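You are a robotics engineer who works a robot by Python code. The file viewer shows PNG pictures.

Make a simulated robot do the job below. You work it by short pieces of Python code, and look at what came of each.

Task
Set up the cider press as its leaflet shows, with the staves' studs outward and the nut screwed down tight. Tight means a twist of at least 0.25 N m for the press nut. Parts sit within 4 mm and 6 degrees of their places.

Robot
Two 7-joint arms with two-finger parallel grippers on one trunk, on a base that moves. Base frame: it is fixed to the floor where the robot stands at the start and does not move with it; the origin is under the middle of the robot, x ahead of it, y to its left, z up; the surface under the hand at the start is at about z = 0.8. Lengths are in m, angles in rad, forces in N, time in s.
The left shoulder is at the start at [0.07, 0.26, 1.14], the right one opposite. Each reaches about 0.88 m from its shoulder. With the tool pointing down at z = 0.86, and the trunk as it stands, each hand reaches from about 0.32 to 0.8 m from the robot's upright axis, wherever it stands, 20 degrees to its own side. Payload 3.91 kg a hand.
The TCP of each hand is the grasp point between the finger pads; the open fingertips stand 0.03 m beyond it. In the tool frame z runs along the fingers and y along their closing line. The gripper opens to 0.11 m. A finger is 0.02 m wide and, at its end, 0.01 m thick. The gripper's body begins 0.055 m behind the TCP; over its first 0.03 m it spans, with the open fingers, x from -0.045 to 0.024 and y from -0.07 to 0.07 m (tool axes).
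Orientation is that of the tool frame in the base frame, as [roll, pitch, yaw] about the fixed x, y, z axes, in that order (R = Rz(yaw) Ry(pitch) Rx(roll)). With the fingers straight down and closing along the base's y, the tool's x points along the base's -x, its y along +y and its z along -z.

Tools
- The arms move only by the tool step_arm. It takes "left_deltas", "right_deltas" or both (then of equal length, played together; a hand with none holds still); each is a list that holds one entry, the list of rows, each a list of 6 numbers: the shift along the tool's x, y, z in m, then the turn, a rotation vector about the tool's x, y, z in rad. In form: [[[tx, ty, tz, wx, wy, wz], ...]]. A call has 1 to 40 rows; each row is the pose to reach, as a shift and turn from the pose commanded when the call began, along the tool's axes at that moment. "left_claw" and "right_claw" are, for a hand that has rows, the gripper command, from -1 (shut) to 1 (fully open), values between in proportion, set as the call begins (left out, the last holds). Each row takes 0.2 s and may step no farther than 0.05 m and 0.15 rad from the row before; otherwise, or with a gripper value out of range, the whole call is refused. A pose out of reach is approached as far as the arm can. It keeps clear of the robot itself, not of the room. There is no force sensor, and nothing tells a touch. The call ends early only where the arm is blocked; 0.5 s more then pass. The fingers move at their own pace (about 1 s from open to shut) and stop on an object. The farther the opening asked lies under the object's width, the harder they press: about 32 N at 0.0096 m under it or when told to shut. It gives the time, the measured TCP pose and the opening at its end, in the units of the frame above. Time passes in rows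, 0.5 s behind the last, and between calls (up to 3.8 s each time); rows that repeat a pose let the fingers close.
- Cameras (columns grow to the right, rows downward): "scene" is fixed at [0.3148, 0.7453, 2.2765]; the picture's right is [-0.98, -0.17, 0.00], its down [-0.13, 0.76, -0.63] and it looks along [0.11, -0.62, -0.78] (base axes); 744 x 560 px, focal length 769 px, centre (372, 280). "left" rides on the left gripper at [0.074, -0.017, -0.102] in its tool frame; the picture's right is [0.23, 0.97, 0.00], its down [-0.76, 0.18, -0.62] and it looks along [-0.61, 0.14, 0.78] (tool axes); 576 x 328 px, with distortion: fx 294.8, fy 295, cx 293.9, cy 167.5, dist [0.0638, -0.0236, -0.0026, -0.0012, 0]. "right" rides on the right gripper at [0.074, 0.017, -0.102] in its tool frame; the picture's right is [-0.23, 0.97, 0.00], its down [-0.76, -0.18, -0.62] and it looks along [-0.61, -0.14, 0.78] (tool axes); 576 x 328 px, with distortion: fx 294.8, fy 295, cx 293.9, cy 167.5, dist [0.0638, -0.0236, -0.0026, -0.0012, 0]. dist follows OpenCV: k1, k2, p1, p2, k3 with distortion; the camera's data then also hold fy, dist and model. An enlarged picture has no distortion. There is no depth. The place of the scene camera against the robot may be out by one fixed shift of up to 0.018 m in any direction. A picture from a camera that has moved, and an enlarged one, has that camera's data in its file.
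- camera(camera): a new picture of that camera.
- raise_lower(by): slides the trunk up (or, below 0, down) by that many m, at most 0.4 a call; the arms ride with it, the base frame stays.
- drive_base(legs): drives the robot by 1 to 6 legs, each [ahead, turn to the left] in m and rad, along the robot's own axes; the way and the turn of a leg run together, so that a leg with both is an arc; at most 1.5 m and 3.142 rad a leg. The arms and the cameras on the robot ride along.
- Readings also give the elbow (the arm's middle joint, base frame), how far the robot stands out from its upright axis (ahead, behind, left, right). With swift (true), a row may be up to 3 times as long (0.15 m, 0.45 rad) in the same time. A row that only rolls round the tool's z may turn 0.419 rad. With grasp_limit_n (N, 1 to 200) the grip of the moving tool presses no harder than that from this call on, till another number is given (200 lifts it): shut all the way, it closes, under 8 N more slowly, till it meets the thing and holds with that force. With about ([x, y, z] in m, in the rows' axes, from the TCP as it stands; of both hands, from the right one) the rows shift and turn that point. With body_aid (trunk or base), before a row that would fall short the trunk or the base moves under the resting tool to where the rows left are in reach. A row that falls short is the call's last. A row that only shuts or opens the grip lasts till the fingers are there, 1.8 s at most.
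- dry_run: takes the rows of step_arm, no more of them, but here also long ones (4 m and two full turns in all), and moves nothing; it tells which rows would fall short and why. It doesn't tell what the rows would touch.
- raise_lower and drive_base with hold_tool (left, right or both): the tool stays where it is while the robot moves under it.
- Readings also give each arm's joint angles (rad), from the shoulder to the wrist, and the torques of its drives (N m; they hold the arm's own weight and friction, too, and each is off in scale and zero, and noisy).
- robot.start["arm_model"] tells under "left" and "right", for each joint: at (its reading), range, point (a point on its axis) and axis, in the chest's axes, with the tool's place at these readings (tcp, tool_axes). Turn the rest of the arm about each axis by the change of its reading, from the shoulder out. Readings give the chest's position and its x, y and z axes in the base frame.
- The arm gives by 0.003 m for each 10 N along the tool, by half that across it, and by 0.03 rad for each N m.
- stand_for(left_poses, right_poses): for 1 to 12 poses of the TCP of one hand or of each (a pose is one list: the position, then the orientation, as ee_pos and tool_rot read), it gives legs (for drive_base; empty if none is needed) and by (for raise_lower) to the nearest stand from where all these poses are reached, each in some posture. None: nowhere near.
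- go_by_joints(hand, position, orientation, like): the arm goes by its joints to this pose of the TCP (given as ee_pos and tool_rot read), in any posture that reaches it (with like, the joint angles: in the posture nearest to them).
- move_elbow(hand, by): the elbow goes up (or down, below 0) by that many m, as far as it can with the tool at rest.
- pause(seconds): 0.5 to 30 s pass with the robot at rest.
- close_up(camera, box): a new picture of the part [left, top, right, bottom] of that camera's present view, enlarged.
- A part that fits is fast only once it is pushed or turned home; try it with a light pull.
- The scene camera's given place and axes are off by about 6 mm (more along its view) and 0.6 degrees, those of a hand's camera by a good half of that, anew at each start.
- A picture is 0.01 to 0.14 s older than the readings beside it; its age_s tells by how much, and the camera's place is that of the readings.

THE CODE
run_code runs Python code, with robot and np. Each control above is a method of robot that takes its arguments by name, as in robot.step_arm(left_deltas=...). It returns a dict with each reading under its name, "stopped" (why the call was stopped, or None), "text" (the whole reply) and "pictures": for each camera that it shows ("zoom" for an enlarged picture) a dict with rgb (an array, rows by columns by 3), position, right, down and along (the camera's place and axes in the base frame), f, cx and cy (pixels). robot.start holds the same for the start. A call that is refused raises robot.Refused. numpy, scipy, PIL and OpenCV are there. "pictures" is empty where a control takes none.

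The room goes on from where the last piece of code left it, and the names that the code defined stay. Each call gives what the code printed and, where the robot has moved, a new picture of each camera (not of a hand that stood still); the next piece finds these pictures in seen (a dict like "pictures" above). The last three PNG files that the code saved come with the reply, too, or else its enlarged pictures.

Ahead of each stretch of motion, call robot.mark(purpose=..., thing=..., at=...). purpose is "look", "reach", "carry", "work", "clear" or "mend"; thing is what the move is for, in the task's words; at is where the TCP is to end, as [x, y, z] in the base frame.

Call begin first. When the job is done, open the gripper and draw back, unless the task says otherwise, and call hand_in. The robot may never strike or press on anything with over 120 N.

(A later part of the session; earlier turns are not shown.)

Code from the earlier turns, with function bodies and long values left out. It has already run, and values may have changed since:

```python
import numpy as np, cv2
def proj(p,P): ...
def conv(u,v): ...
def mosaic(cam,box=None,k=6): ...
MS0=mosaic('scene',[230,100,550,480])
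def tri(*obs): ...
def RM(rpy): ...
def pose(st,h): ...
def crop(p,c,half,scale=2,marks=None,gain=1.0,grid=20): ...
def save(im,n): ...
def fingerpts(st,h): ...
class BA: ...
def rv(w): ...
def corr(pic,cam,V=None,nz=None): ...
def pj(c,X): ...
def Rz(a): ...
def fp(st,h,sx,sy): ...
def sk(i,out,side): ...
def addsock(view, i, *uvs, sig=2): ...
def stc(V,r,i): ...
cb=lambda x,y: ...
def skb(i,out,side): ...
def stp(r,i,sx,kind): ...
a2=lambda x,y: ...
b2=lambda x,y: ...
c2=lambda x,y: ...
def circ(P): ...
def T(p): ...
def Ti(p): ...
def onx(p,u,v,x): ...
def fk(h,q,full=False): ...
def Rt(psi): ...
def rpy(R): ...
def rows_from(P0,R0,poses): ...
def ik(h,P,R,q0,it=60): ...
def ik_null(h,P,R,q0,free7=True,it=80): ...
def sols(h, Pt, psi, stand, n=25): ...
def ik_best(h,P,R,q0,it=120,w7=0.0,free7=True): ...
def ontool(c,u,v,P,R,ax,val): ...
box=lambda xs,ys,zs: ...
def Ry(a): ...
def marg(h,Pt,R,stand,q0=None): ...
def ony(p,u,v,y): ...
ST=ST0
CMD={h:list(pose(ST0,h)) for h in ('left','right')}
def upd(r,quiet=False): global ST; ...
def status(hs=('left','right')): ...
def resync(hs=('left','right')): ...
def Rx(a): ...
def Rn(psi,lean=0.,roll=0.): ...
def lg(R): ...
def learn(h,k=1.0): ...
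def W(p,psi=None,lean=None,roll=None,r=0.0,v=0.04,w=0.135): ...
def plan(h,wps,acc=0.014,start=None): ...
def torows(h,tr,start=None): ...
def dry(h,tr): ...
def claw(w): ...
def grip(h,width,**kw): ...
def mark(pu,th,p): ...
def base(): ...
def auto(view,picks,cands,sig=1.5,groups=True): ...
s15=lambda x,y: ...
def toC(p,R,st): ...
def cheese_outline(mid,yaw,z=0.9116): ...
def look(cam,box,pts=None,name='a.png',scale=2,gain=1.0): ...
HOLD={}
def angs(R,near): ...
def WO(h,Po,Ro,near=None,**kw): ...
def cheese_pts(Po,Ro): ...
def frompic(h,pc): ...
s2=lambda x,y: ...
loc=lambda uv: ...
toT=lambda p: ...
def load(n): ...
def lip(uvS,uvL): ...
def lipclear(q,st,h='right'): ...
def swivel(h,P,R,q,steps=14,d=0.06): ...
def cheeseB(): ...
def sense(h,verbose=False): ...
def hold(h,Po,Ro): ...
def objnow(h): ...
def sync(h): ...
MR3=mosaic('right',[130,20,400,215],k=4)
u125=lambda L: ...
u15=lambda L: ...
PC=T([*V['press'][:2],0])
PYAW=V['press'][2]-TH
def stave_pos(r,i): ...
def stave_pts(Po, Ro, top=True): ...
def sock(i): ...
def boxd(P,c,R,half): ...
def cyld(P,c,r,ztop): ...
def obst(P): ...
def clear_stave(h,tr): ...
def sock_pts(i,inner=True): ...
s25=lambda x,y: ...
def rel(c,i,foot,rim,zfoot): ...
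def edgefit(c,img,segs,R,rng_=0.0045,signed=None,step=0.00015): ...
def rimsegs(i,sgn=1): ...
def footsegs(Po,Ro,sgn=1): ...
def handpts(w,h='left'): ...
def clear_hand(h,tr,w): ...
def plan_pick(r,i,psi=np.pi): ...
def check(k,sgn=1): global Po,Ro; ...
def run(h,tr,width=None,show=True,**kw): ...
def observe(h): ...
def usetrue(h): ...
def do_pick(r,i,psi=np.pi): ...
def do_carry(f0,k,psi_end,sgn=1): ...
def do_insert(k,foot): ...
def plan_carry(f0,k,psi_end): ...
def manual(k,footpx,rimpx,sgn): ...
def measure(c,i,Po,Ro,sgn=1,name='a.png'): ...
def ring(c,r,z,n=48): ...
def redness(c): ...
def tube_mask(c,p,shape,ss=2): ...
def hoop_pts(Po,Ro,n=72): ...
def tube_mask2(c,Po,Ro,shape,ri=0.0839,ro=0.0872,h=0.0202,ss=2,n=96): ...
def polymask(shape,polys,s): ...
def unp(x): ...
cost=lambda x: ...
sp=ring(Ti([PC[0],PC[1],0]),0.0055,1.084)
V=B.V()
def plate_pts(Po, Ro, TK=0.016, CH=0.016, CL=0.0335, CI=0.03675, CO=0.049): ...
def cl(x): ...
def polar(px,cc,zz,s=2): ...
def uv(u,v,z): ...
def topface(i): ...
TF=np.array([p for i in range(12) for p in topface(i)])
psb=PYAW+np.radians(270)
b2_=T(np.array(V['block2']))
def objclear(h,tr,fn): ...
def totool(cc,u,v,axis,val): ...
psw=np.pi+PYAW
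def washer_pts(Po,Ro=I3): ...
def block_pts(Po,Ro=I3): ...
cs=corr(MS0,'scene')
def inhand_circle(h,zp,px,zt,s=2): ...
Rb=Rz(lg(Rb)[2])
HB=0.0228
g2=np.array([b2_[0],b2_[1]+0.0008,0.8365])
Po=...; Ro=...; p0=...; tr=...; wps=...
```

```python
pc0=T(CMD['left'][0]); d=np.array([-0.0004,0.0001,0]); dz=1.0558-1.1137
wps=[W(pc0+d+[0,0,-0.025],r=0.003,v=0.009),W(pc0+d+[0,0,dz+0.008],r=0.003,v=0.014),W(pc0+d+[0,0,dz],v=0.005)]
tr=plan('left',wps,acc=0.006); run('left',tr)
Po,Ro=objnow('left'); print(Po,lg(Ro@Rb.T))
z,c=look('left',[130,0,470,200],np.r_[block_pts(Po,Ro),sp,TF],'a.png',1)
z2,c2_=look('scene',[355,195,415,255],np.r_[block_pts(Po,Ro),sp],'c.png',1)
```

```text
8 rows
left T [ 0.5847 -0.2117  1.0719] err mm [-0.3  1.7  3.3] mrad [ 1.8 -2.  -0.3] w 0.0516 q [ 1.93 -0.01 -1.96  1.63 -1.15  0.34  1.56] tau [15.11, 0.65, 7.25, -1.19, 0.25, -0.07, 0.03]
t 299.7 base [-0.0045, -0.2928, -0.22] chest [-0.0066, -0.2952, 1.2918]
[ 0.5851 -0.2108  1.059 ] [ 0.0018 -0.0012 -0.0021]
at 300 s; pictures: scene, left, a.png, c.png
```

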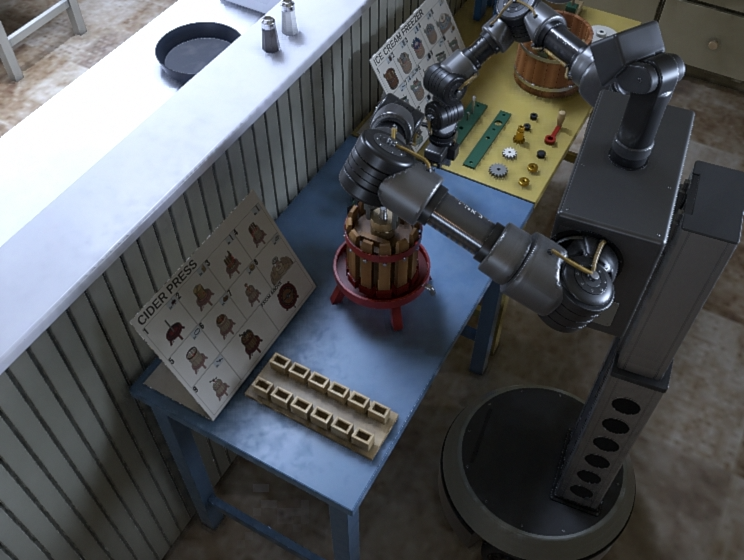

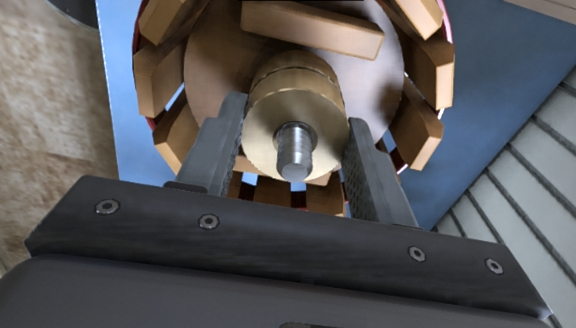

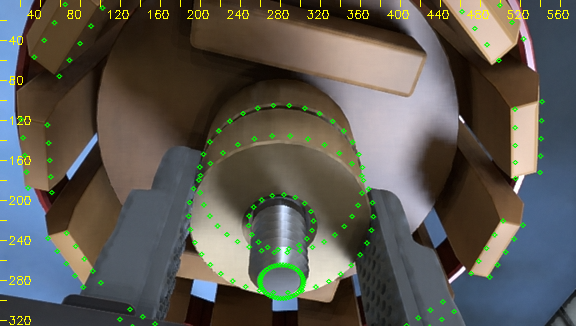

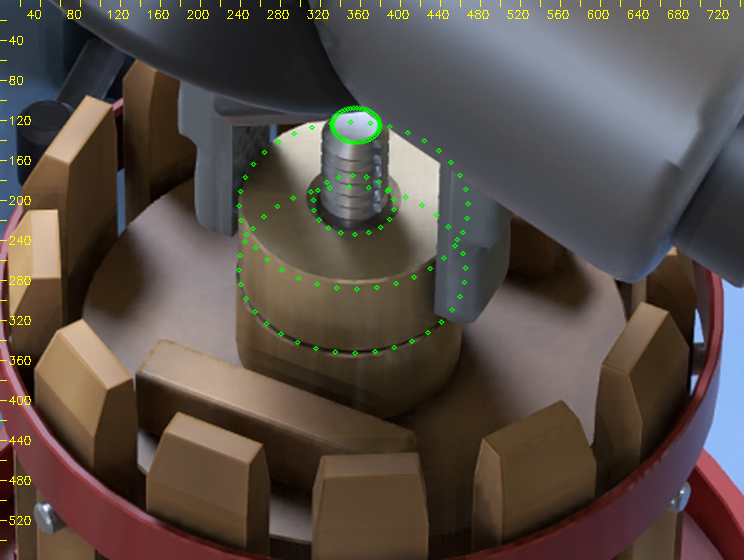

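```python
pc0=T(CMD['left'][0]); park=np.array([0.47,0.04,0.925])
tr=plan('left',[W(pc0+[0,0,0.003],v=0.004)],acc=0.006); tr=tr[-1:]*2
mark('clear','block',park); run('left',tr,width=0.08)
usetrue('left'); p0=T(CMD['left'][0])
wps=[W([p0[0],p0[1],1.135],psb,0,0,r=0.025,v=0.025),W([0.52,-0.01,1.12],r=0.08),W(park,v=0.04)]
tr=plan('left',wps); ch=clear_hand('left',tr,0.08); print(len(tr),dry('left',tr),ch)
if ST['left_width']>0.07 and min(x[1] for x in ch)>0.012:
    run('left',tr)
    z2,c2_=look('scene',[335,185,429,265],np.r_[block_pts(np.array([PC[0],PC[1],1.0595])),sp,TF],'c.png',2)
```

```text
2 rows
left T [ 0.5848 -0.212   1.0717] err mm [-0.3  1.4  0.1] mrad [ 1.8 -2.  -0.3] w 0.0797 q [ 1.93 -0.01 -1.96  1.63 -1.16  0.33  1.56] tau [18.74, 2.58, 8.96, -1.58, 0.12, -0.16, 0.12]
t 300.5 base [-0.0045, -0.2928, -0.22] chest [-0.0061, -0.2956, 1.2915]
15 every row is in reach [('s6', 0.02), ('s6', 0.026), ('spindle', 0.032), ('spindle', 0.035), ('s2', 0.05), ('s3', 0.049), ('s3', 0.068), ('s3', 0.092), ('s3', 0.114), ('s4', 0.122), ('s4', 0.12), ('rack', 0.119), ('rack', 0.088), ('rack', 0.069), ('rack', 0.063)]
15 rows
left T [0.4694 0.041  0.9239] err mm [-0.3  1.1 -1.1] mrad [ 1.8 -1.  -0.3] w 0.0797 q [ 1.68  0.67 -2.18  2.13 -1.06 -0.21  1.3 ] tau [15.4, -1.07, 8.24, 1.3, 0.2, -0.17, 0.05]
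t 304.0 base [-0.0045, -0.2928, -0.22] chest [-0.0072, -0.2939, 1.2938]
at 304 s; pictures: scene, left, c.png
```

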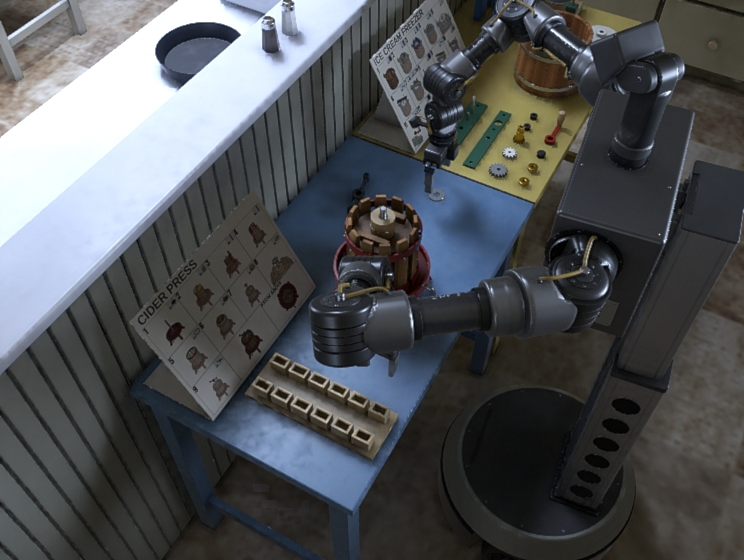

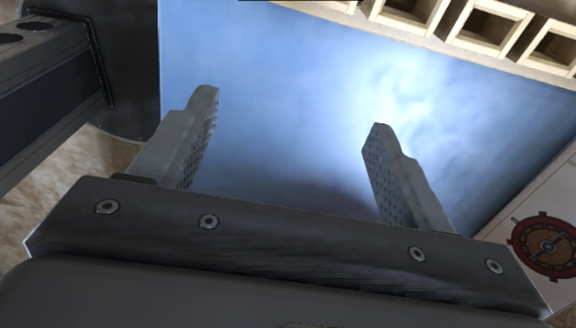

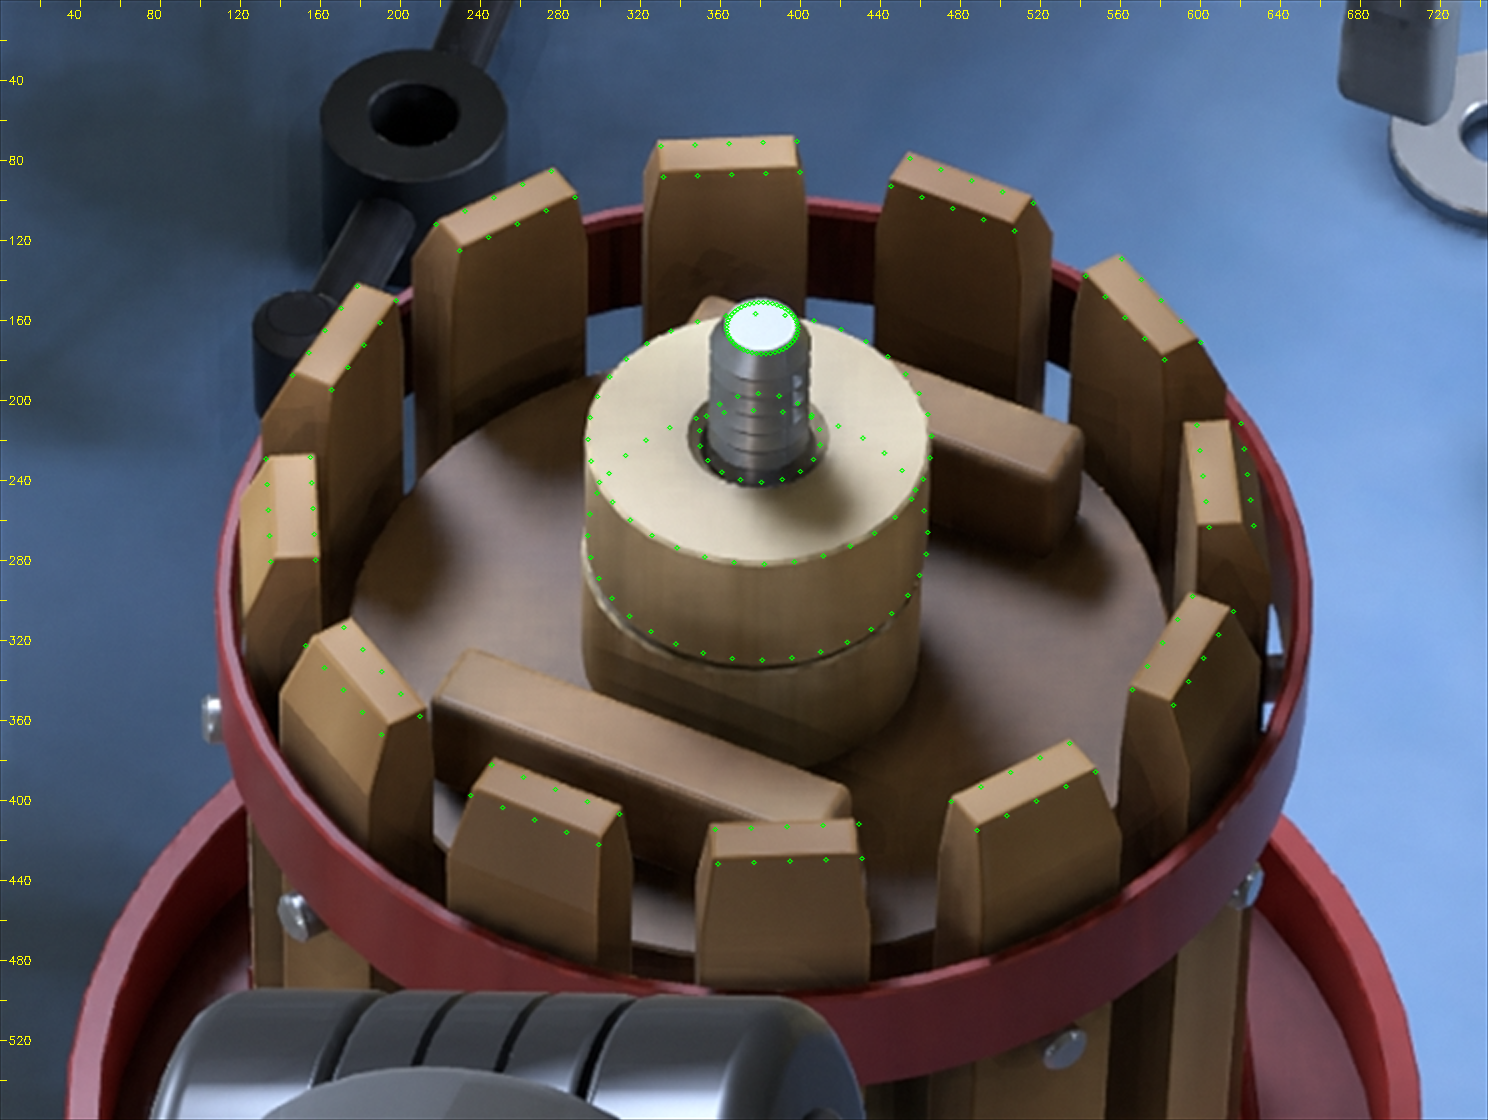

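```python
print(observe('right')); usetrue('right'); print(T(CMD['right'][0]))
WA=np.array([0.6102,-0.5676,0.805]); gw=np.array([WA[0],WA[1],0.8308])
tr=plan('right',[W(gw+[0,0,0.012],psw,0,0,v=0.016,r=0.003),W(gw,psw,0,0,v=0.005)],acc=0.008)
mark('reach','washer',gw); run('right',tr,width=0.062); print(T(sense('right',True)[0]))
z,c=look('right',[190,40,390,160],washer_pts(WA),'a.png',2)
z2,c2_=look('scene',[416,170,456,210],washer_pts(WA),'c.png',1)
```

```text
(array([1. , 0.5, 0.6]), array([ 3.9,  2.9, -1.2]))
[ 0.6101 -0.5676  0.8952]
7 rows
right T [ 0.6112 -0.5681  0.83  ] err mm [ 0.7 -0.8 -0.8] mrad [-2.2  1.7 -0.5] w 0.0624 q [ 1.43  0.73 -2.12  1.64 -0.94 -0.15 -0.6 ] tau [14.4, 1.76, 6.77, 0.99, 0.1, -0.06, -0.1]
t 305.8 base [-0.0045, -0.2928, -0.22] chest [-0.0052, -0.2944, 1.2949]
pic-reading [-0.9  0.4 -0.7] [-0.1 -1.2 -1.2]
[ 0.6107 -0.5679  0.8296]
at 306 s; pictures: scene, right, a.png, c.png
```

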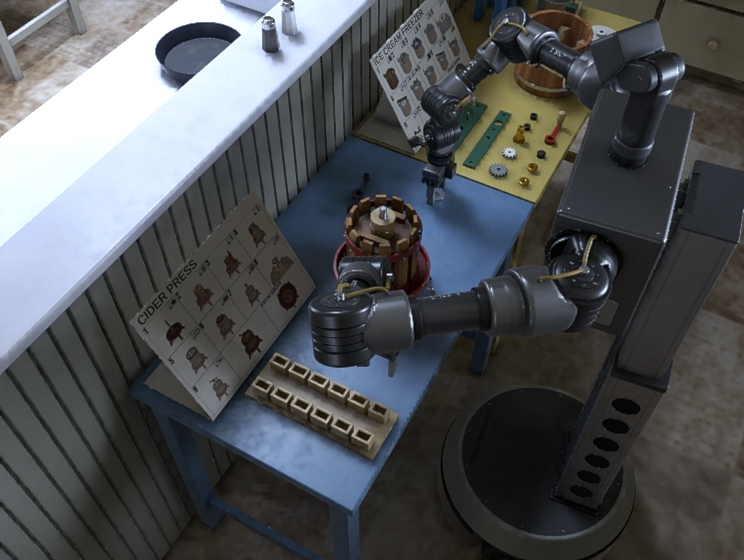

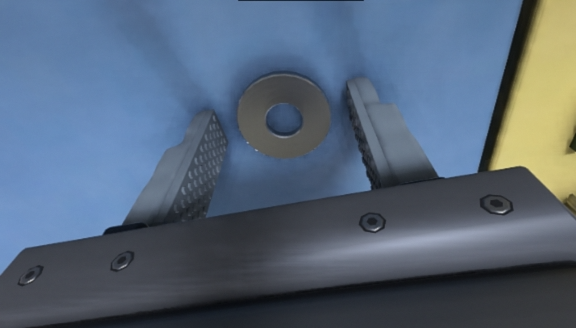

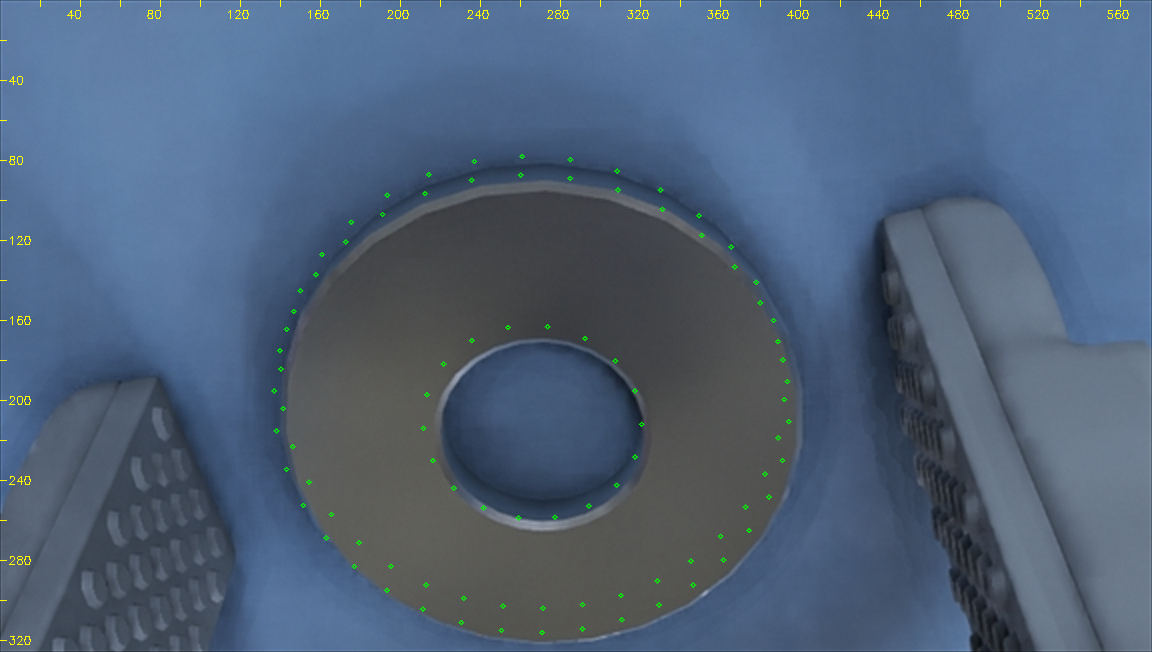

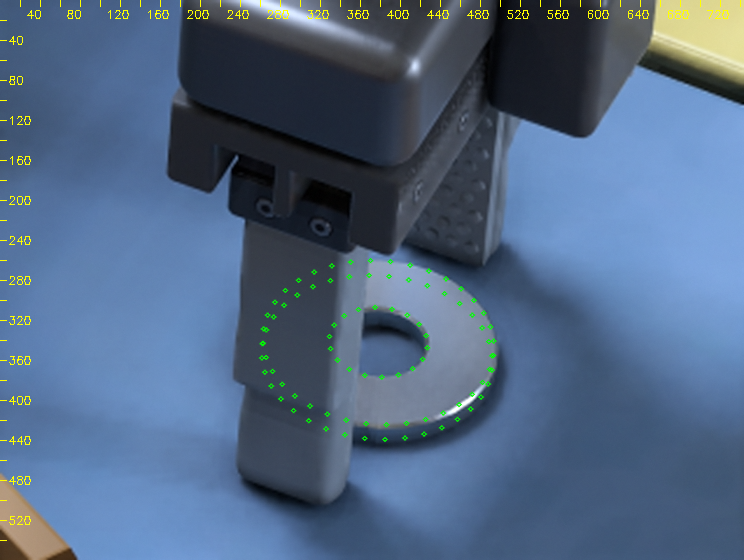

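```python
grip('right',0.037)
z,c=look('right',[180,50,390,175],None,'a.png',2)
z2,c2_=look('scene',[416,170,456,210],washer_pts(WA),'c.png',1)
```

```text
1 rows
right T [ 0.6113 -0.5679  0.8299] err mm [ 0.9 -0.7 -0.9] mrad [-2.2  1.7 -0.5] w 0.0442 q [ 1.43  0.73 -2.12  1.64 -0.94 -0.15 -0.6 ] tau [14.84, 1.8, 6.82, 0.94, -0.07, -0.04, -0.1]
t 306.5 base [-0.0045, -0.2928, -0.22] chest [-0.0053, -0.2944, 1.2949]
at 307 s; pictures: scene, right, a.png, c.png
```

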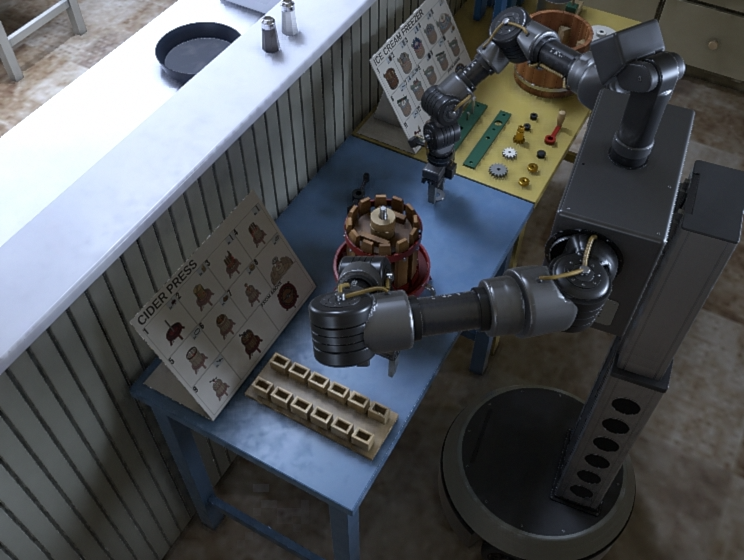

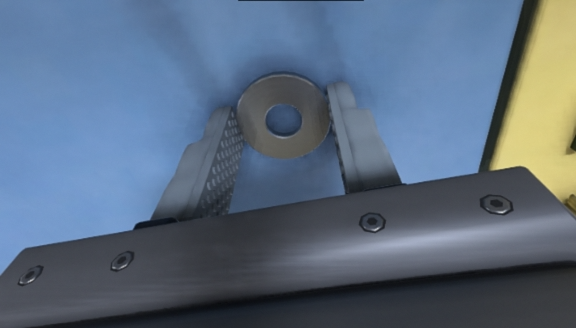

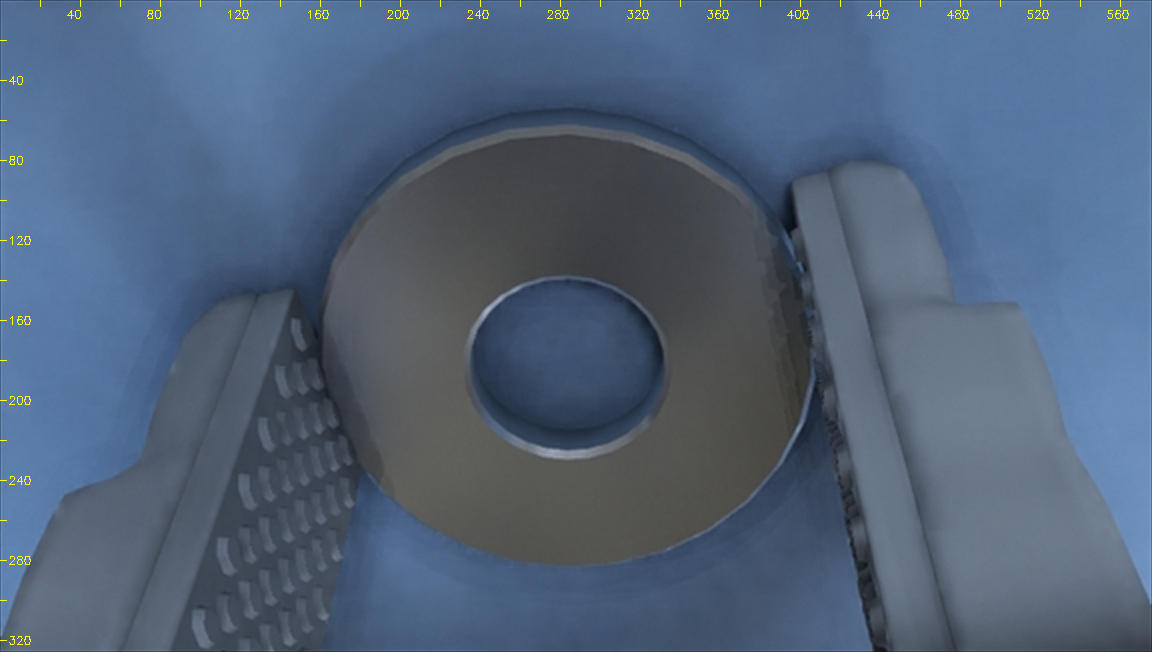

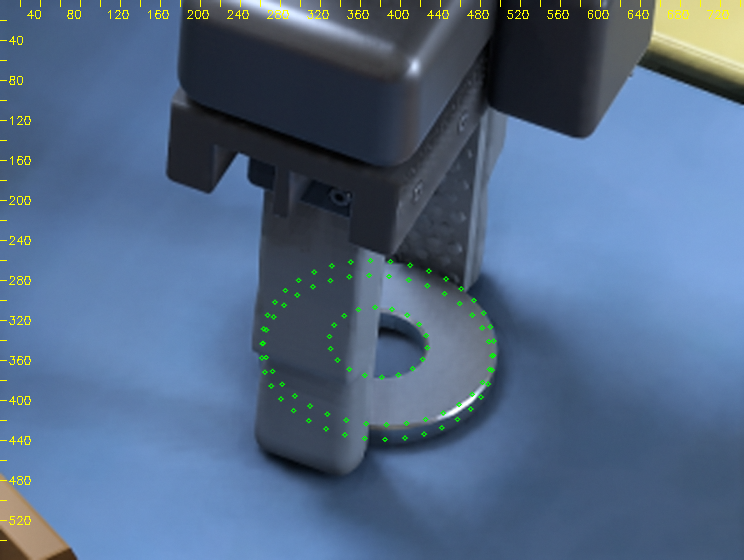

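```python
hc=inhand_circle('right',z,[(465,368),(567,275),(670,368),(568,459),(495,303),(640,303),(640,433),(495,433)],0.0252); print(hc)
print(inhand_circle('right',z,[(321,360),(567,124),(566,566),(400,520),(740,515),(400,186),(740,190)],0.0255))
HOLD['right']=(np.array([hc[0][0],hc[0][1],0.0252]),np.diag([1.,-1,-1]))
usetrue('right'); p0=T(CMD['right'][0])
wps=[W(p0+[0,0,0.03],r=0.015,v=0.015),W([p0[0],p0[1]+0.05,1.08],r=0.10),WO('right',np.array([PC[0]+0.005,PC[1]-0.13,1.118]),Rz(PYAW),r=0.05),WO('right',np.array([PC[0],PC[1],1.118]),Rz(PYAW),r=0.012,v=0.035),WO('right',np.array([PC[0],PC[1],1.084+0.005+0.006]),Rz(PYAW),v=0.01)]
tr=plan('right',wps); print(len(tr),dry('right',tr)); oc=objclear('right',tr,washer_pts); ch=clear_hand('right',tr,0.045); print(oc,ch)
```

```text
(array([-0.0022,  0.0001,  0.0095]), array([-0.11,  0.15, -0.1 ,  0.05, -0.12,  0.06, -0.06,  0.13]))
(array([-0.0024,  0.0002,  0.0231]), array([-0.32,  0.29, -0.6 ,  0.82,  0.1 , -0.28, -0.  ]))
19 every row is in reach
[('tray', 0.214), ('tray', 0.214), ('tray', 0.21), ('tray', 0.202), ('tray', 0.194), ('tray', 0.193), ('tray', 0.194), ('s9', 0.19), ('s9', 0.163), ('s9', 0.133), ('s9', 0.102), ('s9', 0.078), ('s9', 0.064), ('s9', 0.064), ('spindle', 0.038), ('spindle', 0.03), ('spindle', 0.027), ('spindle', 0.017), ('spindle', 0.011)] [('tray', 0.18), ('tray', 0.18), ('tray', 0.178), ('tray', 0.18), ('tray', 0.183), ('tray', 0.182), ('s9', 0.178), ('s9', 0.168), ('s9', 0.151), ('s9', 0.123), ('s9', 0.093), ('s9', 0.07), ('s9', 0.061), ('spindle', 0.055), ('spindle', 0.032), ('spindle', 0.029), ('spindle', 0.027), ('spindle', 0.019), ('spindle', 0.016)]
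at 307 s; pictures: scene
```

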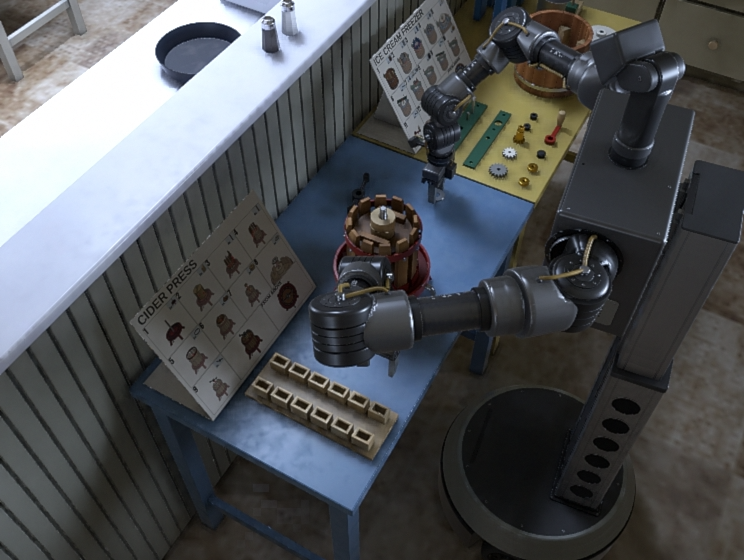

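```python
mark('carry','washer',[PC[0],PC[1],1.09]); run('right',tr); print(observe('right'))
Po,Ro=objnow('right'); print(Po,lg(Ro))
z,c=look('right',[180,30,390,175],np.r_[washer_pts(Po,Ro),sp,block_pts(np.array([PC[0],PC[1],1.0595]))],'a.png',2)
z2,c2_=look('scene',[360,185,410,235],np.r_[washer_pts(Po,Ro),sp],'c.png',1)
```

```text
19 rows
right T [ 0.5876 -0.2123  1.1187] err mm [-0.3  0.  -1.5] mrad [-2.2  1.7 -0.5] w 0.0442 q [ 2.02 -0.06 -1.94  1.57 -1.17  0.45  0.15] tau [16.92, 3.97, 7.46, -1.99, 0.0, 0.02, -0.09]
t 311.0 base [-0.0045, -0.2928, -0.22] chest [-0.0067, -0.2947, 1.2933]
(array([-0.4,  0.2, -1.7]), array([-2.4,  0.5, -0.4]))
[ 0.5853 -0.2122  1.0933] [-0.0024  0.0005  0.0361]
at 311 s; pictures: scene, right, a.png, c.png
```

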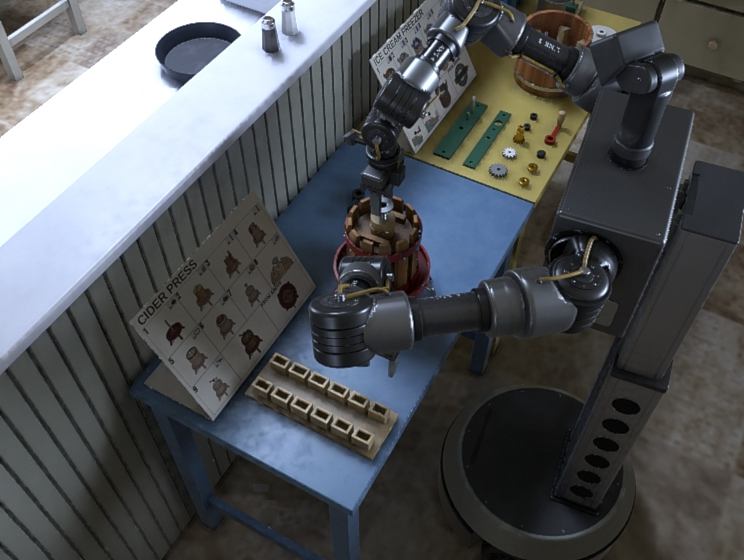

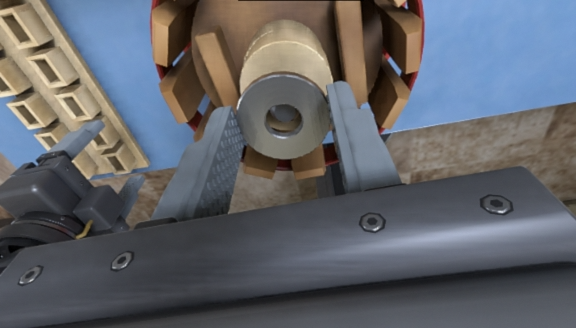

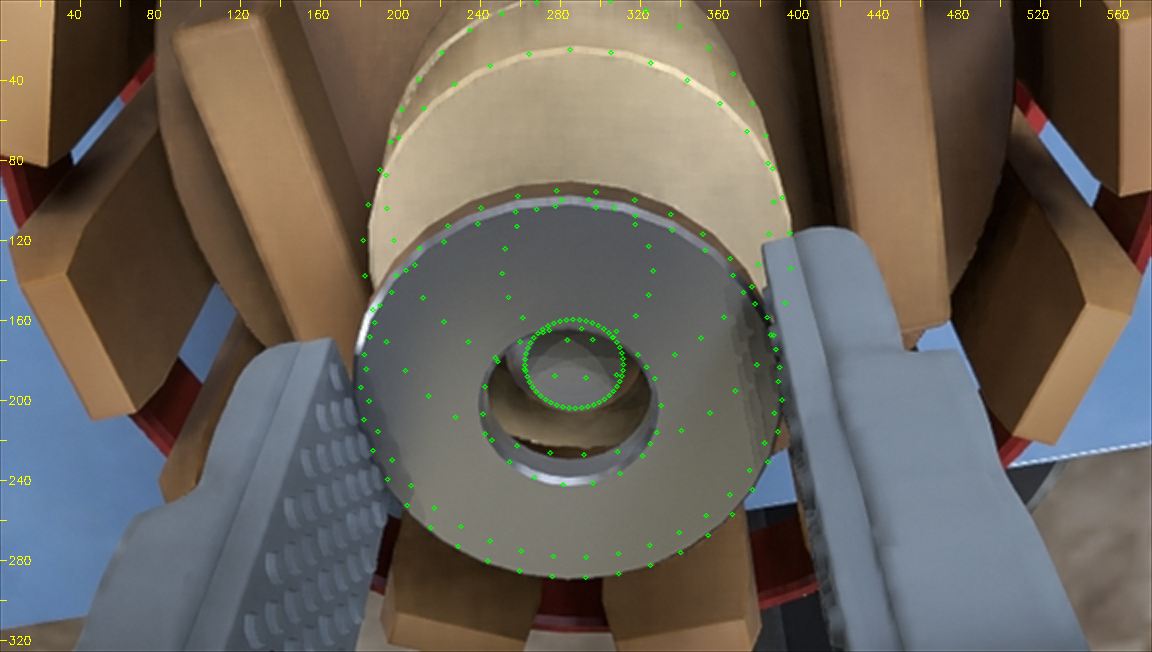

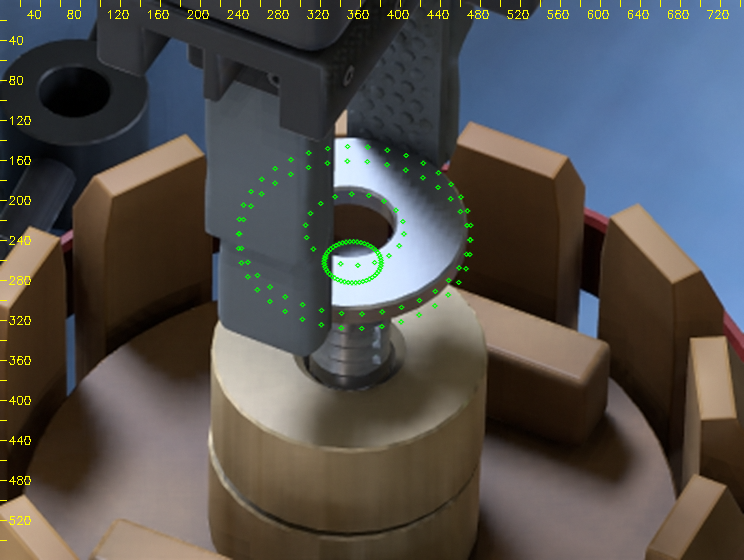

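```python
pc0=T(CMD['right'][0]); d=np.array([-0.0002,0.0002,0]); dz=-0.0293
wps=[W(pc0+d+[0,0,-0.016],r=0.002,v=0.005),W(pc0+d+[0,0,dz],v=0.006)]
tr=plan('right',wps,acc=0.005); run('right',tr)
Po,Ro=objnow('right'); print(Po,lg(Ro))
z,c=look('right',[180,30,390,175],np.r_[washer_pts(Po,Ro),sp],'a.png',2)
z2,c2_=look('scene',[360,195,410,245],np.r_[washer_pts(np.array([PC[0],PC[1],1.0645])),sp],'c.png',1)
```

```text
7 rows
right T [ 0.587  -0.2131  1.0908] err mm [-1.  -0.8 -0.1] mrad [-2.2  1.7 -2.5] w 0.0441 q [ 1.97 -0.06 -1.96  1.58 -1.15  0.4   0.16] tau [16.33, 3.03, 7.41, -1.85, 0.11, -0.21, -0.07]
t 312.6 base [-0.0045, -0.2928, -0.22] chest [-0.0067, -0.2948, 1.2934]
[ 0.5858 -0.2129  1.0657] [-0.0023  0.0001  0.0349]
at 313 s; pictures: scene, right, a.png, c.png
```

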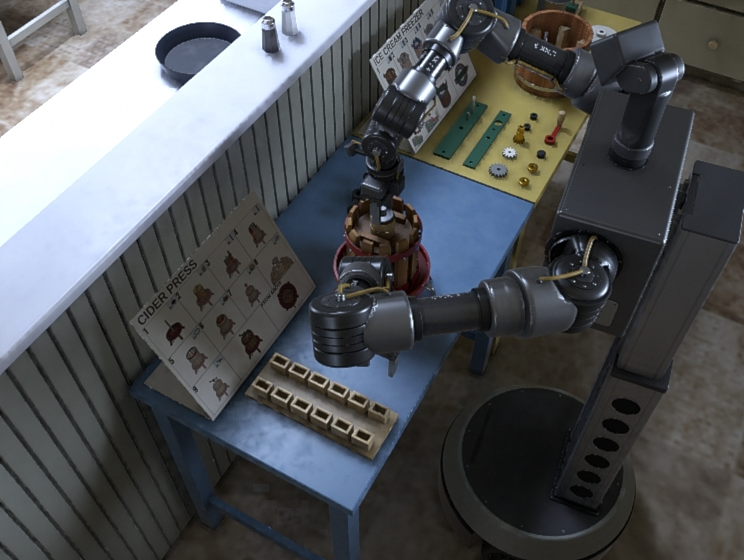

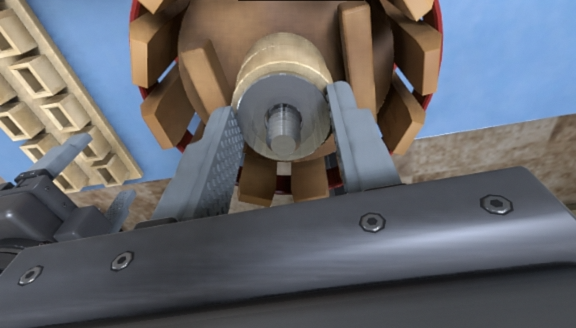

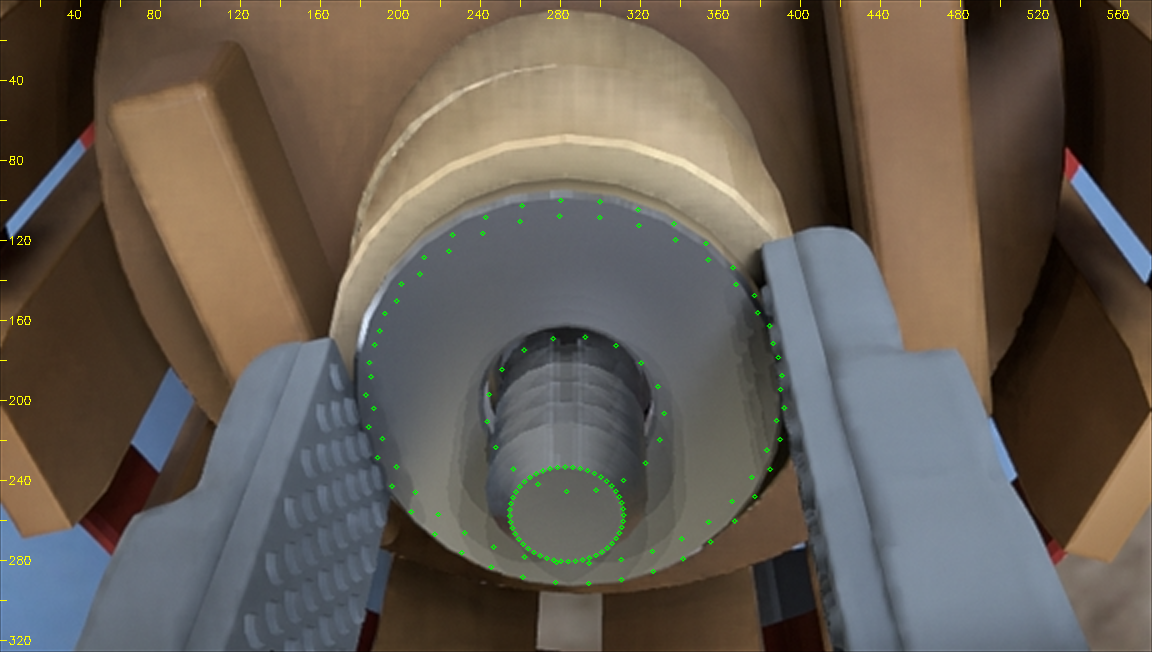

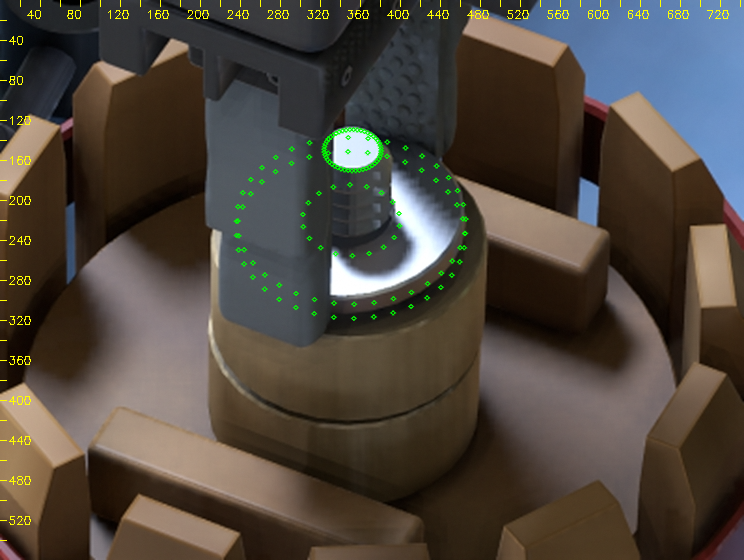

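```python
mark('clear','washer',T(CMD['right'][0])); grip('right',0.06)
z2,c2_=look('scene',[360,195,410,245],np.r_[washer_pts(np.array([PC[0],PC[1],1.0645])),sp],'c.png',1)
NU=T(np.array(V['nut'])); k1=T(np.array(V['knob'])); k2=T(np.array(V['knob2'])); NY=np.arctan2(*(k1-k2)[[1,0]]); print(NU,np.degrees(NY),(k1+k2)/2)
HN=0.0296
def nut_pts(Po,Ro):  # origin: centre of the hub's top; bar along x
    L=[[r*np.cos(a),r*np.sin(a),z] for r,z,n in((0.0177,0,30),(0.0177,-HN,30),(0.0085,0,14)) for a in np.linspace(0,2*np.pi,n,endpoint=False)]
    for s in(-1,1):
        L+=[[s*0.0667+r*np.cos(a),r*np.sin(a),z] for r,z in((0.0062,0.0093),(0.009,-0.02)) for a in np.linspace(0,2*np.pi,14,endpoint=False)]
        L+=[[s*x,0,-0.010] for x in np.linspace(0.02,0.056,5)]
    return np.array([Ti(Po+Ro@np.array(l)) for l in L])
save(crop(MR3,(180,230),(190,190),3,proj(corr(MR3,'right'),nut_pts(NU,Rz(NY))),gain=1.6),'a.png')
save(crop(MS0,(770,570),(130,150),3.5,proj(cs,nut_pts(NU,Rz(NY))),gain=1.8),'b.png')
```

```text
1 rows
right T [ 0.5873 -0.2129  1.0905] err mm [-0.6 -0.7 -0.4] mrad [-2.2  1.7 -2.5] w 0.0601 q [ 1.97 -0.06 -1.96  1.58 -1.15  0.4   0.16] tau [16.38, 3.04, 7.52, -1.83, 0.02, 0.01, -0.1]
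t 313.1 base [-0.0045, -0.2928, -0.22] chest [-0.0066, -0.2947, 1.2933]
[ 0.784  -0.4477  0.8296] 101.06099384452318 [ 0.7838 -0.4474  0.8389]
at 313 s; pictures: scene, right, c.png, a.png, b.png
```

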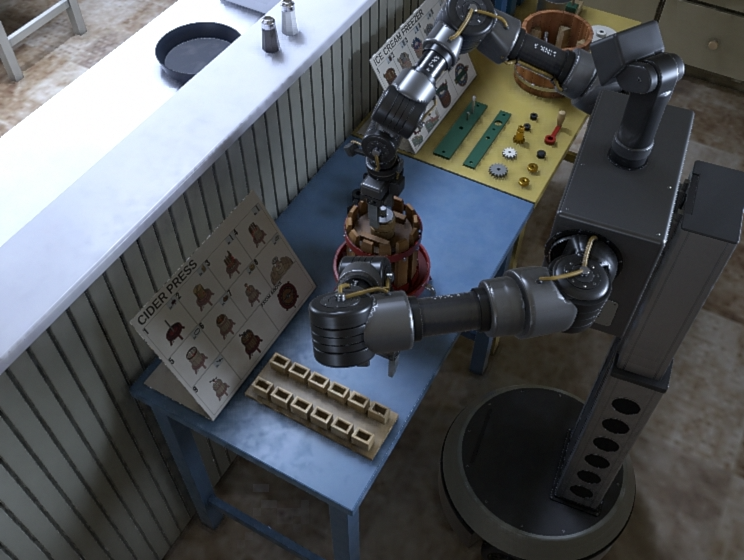

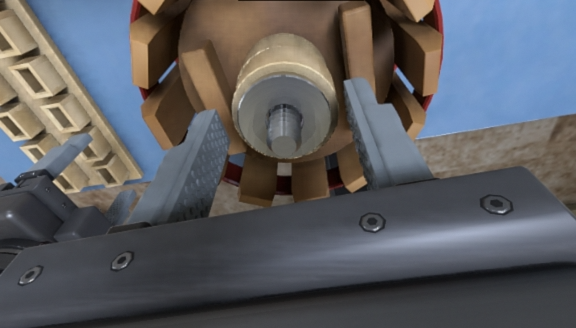

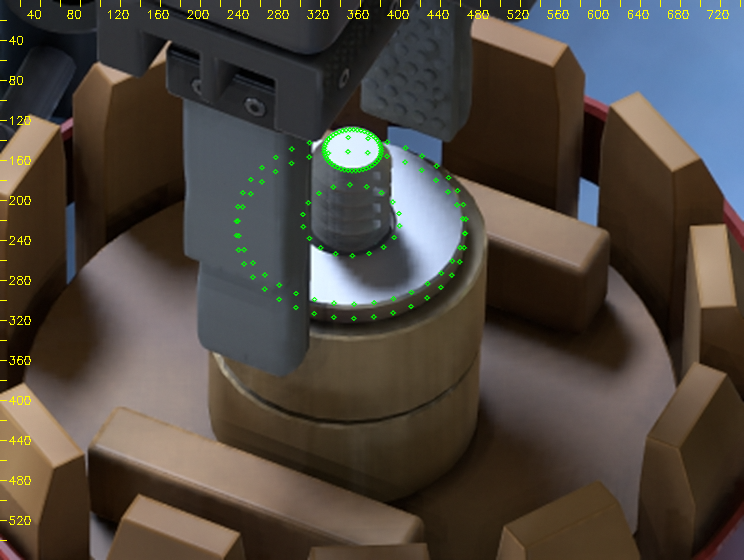

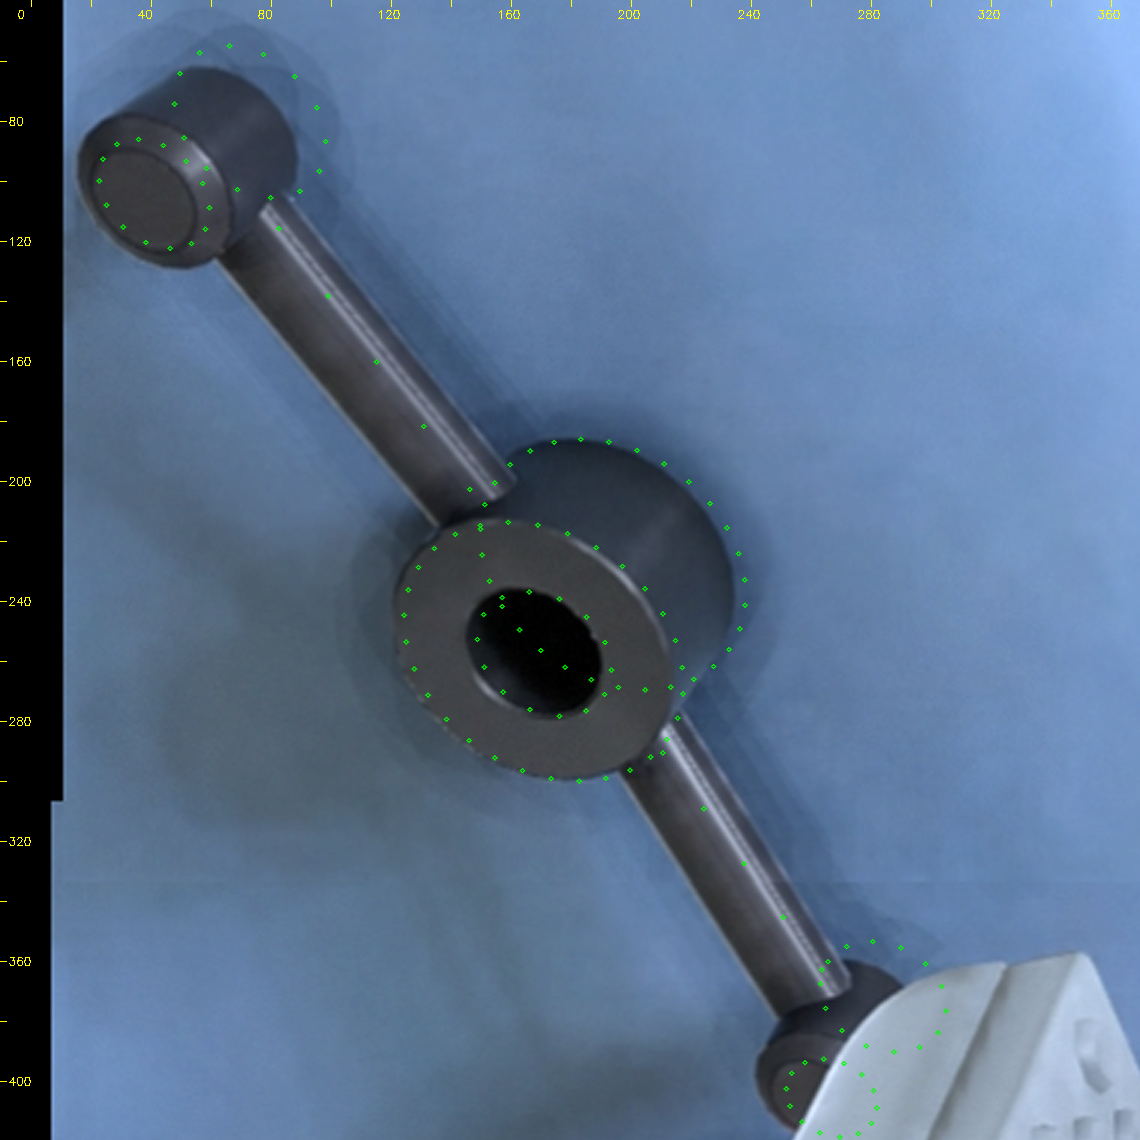

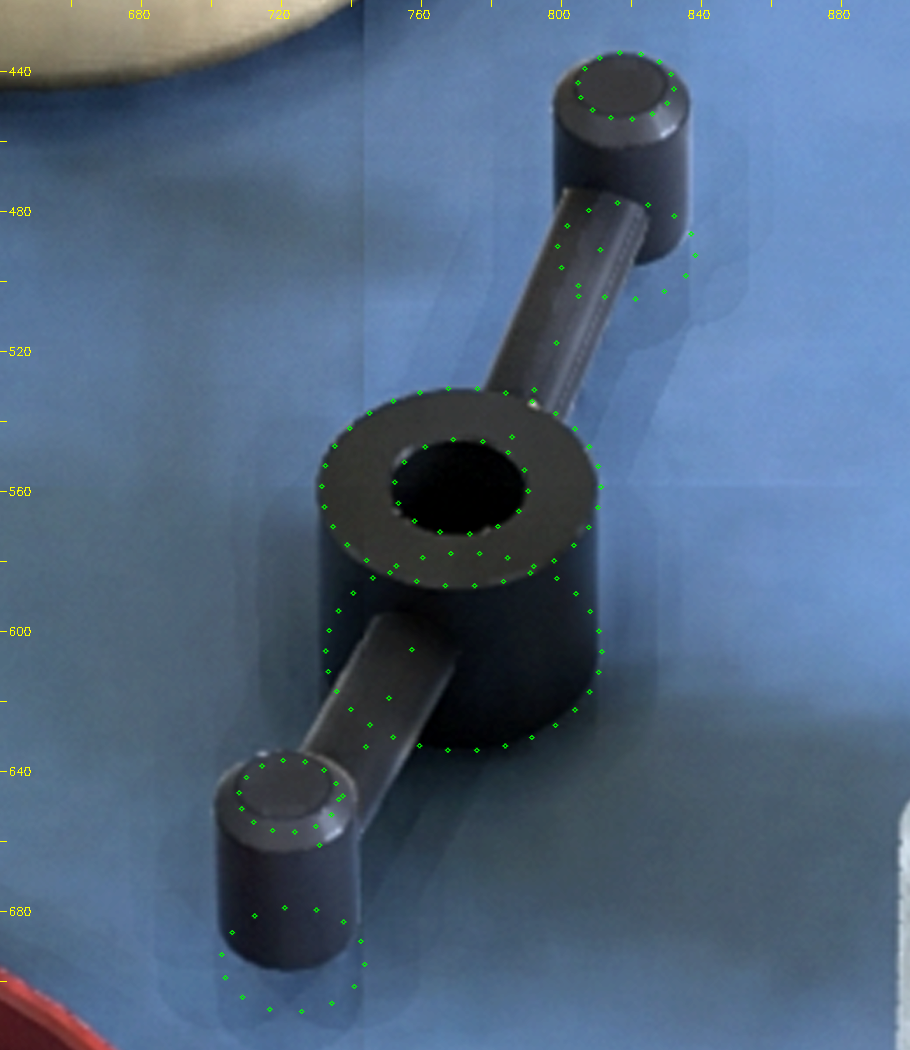

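```python
print(observe('right')); usetrue('right'); p0=T(CMD['right'][0])
psn=NY+np.pi; gn=np.array([NU[0]+0.0004,NU[1],0.838])
wps=[W([p0[0],p0[1],1.15],psw,0,0,r=0.02,v=0.025),W([0.70,-0.36,1.14],psw+0.7*(psn-psw),r=0.08,w=0.145),W([gn[0],gn[1],0.99],psn,0,0,r=0.06,w=0.145),W([gn[0],gn[1],0.885],r=0.005,v=0.03),W(gn,psn,0,0,v=0.012)]
tr=plan('right',wps); print(len(tr),dry('right',tr)); print(clear_hand('right',tr,0.06))
```

```text
(array([ 0.7, -0.5,  0. ]), array([-1.9,  0.1, -1.6]))
24 every row is in reach
[('spindle', 0.022), ('spindle', 0.022), ('spindle', 0.034), ('spindle', 0.035), ('spindle', 0.034), ('spindle', 0.037), ('spindle', 0.051), ('s10', 0.064), ('s10', 0.062), ('s10', 0.064), ('s10', 0.073), ('s10', 0.089), ('s10', 0.113), ('s10', 0.134), ('s11', 0.138), ('s11', 0.137), ('s11', 0.14), ('s11', 0.14), ('tray', 0.133), ('tray', 0.123), ('tray', 0.117), ('tray', 0.112), ('tray', 0.108), ('tray', 0.106)]
at 313 s; pictures: scene
```

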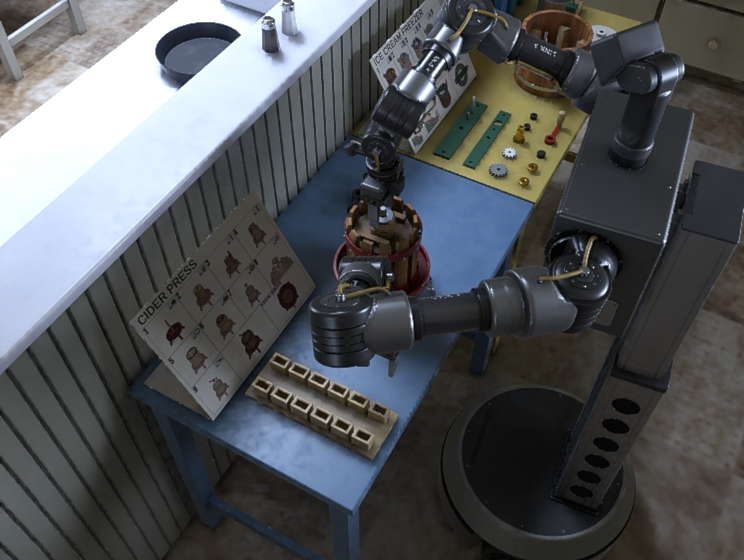

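```python
mark('reach','nut',gn); run('right',tr); print(observe('right'))
z,c=look('right',[130,0,440,200],nut_pts(NU,Rz(NY)),'a.png',2,gain=1.3)
z2,c2_=look('scene',[335,185,429,265],np.r_[washer_pts(np.array([PC[0],PC[1],1.0645])),sp,TF],'c.png',1)
```

```text
24 rows
right T [ 0.7857 -0.4462  0.8382] err mm [1.8 0.9 0.2] mrad [ 4.3  2.  -3.8] w 0.0601 q [ 1.37  0.06 -2.39  0.52 -0.9   0.56 -2.47] tau [20.83, 0.1, 2.01, -2.81, 0.06, -0.03, -0.06]
t 318.3 base [-0.0045, -0.2928, -0.22] chest [-0.0062, -0.2948, 1.2964]
(array([1.3, 1.4, 0.1]), array([ 3. ,  2.5, -3.9]))
at 318 s; pictures: scene, right, a.png, c.png
```

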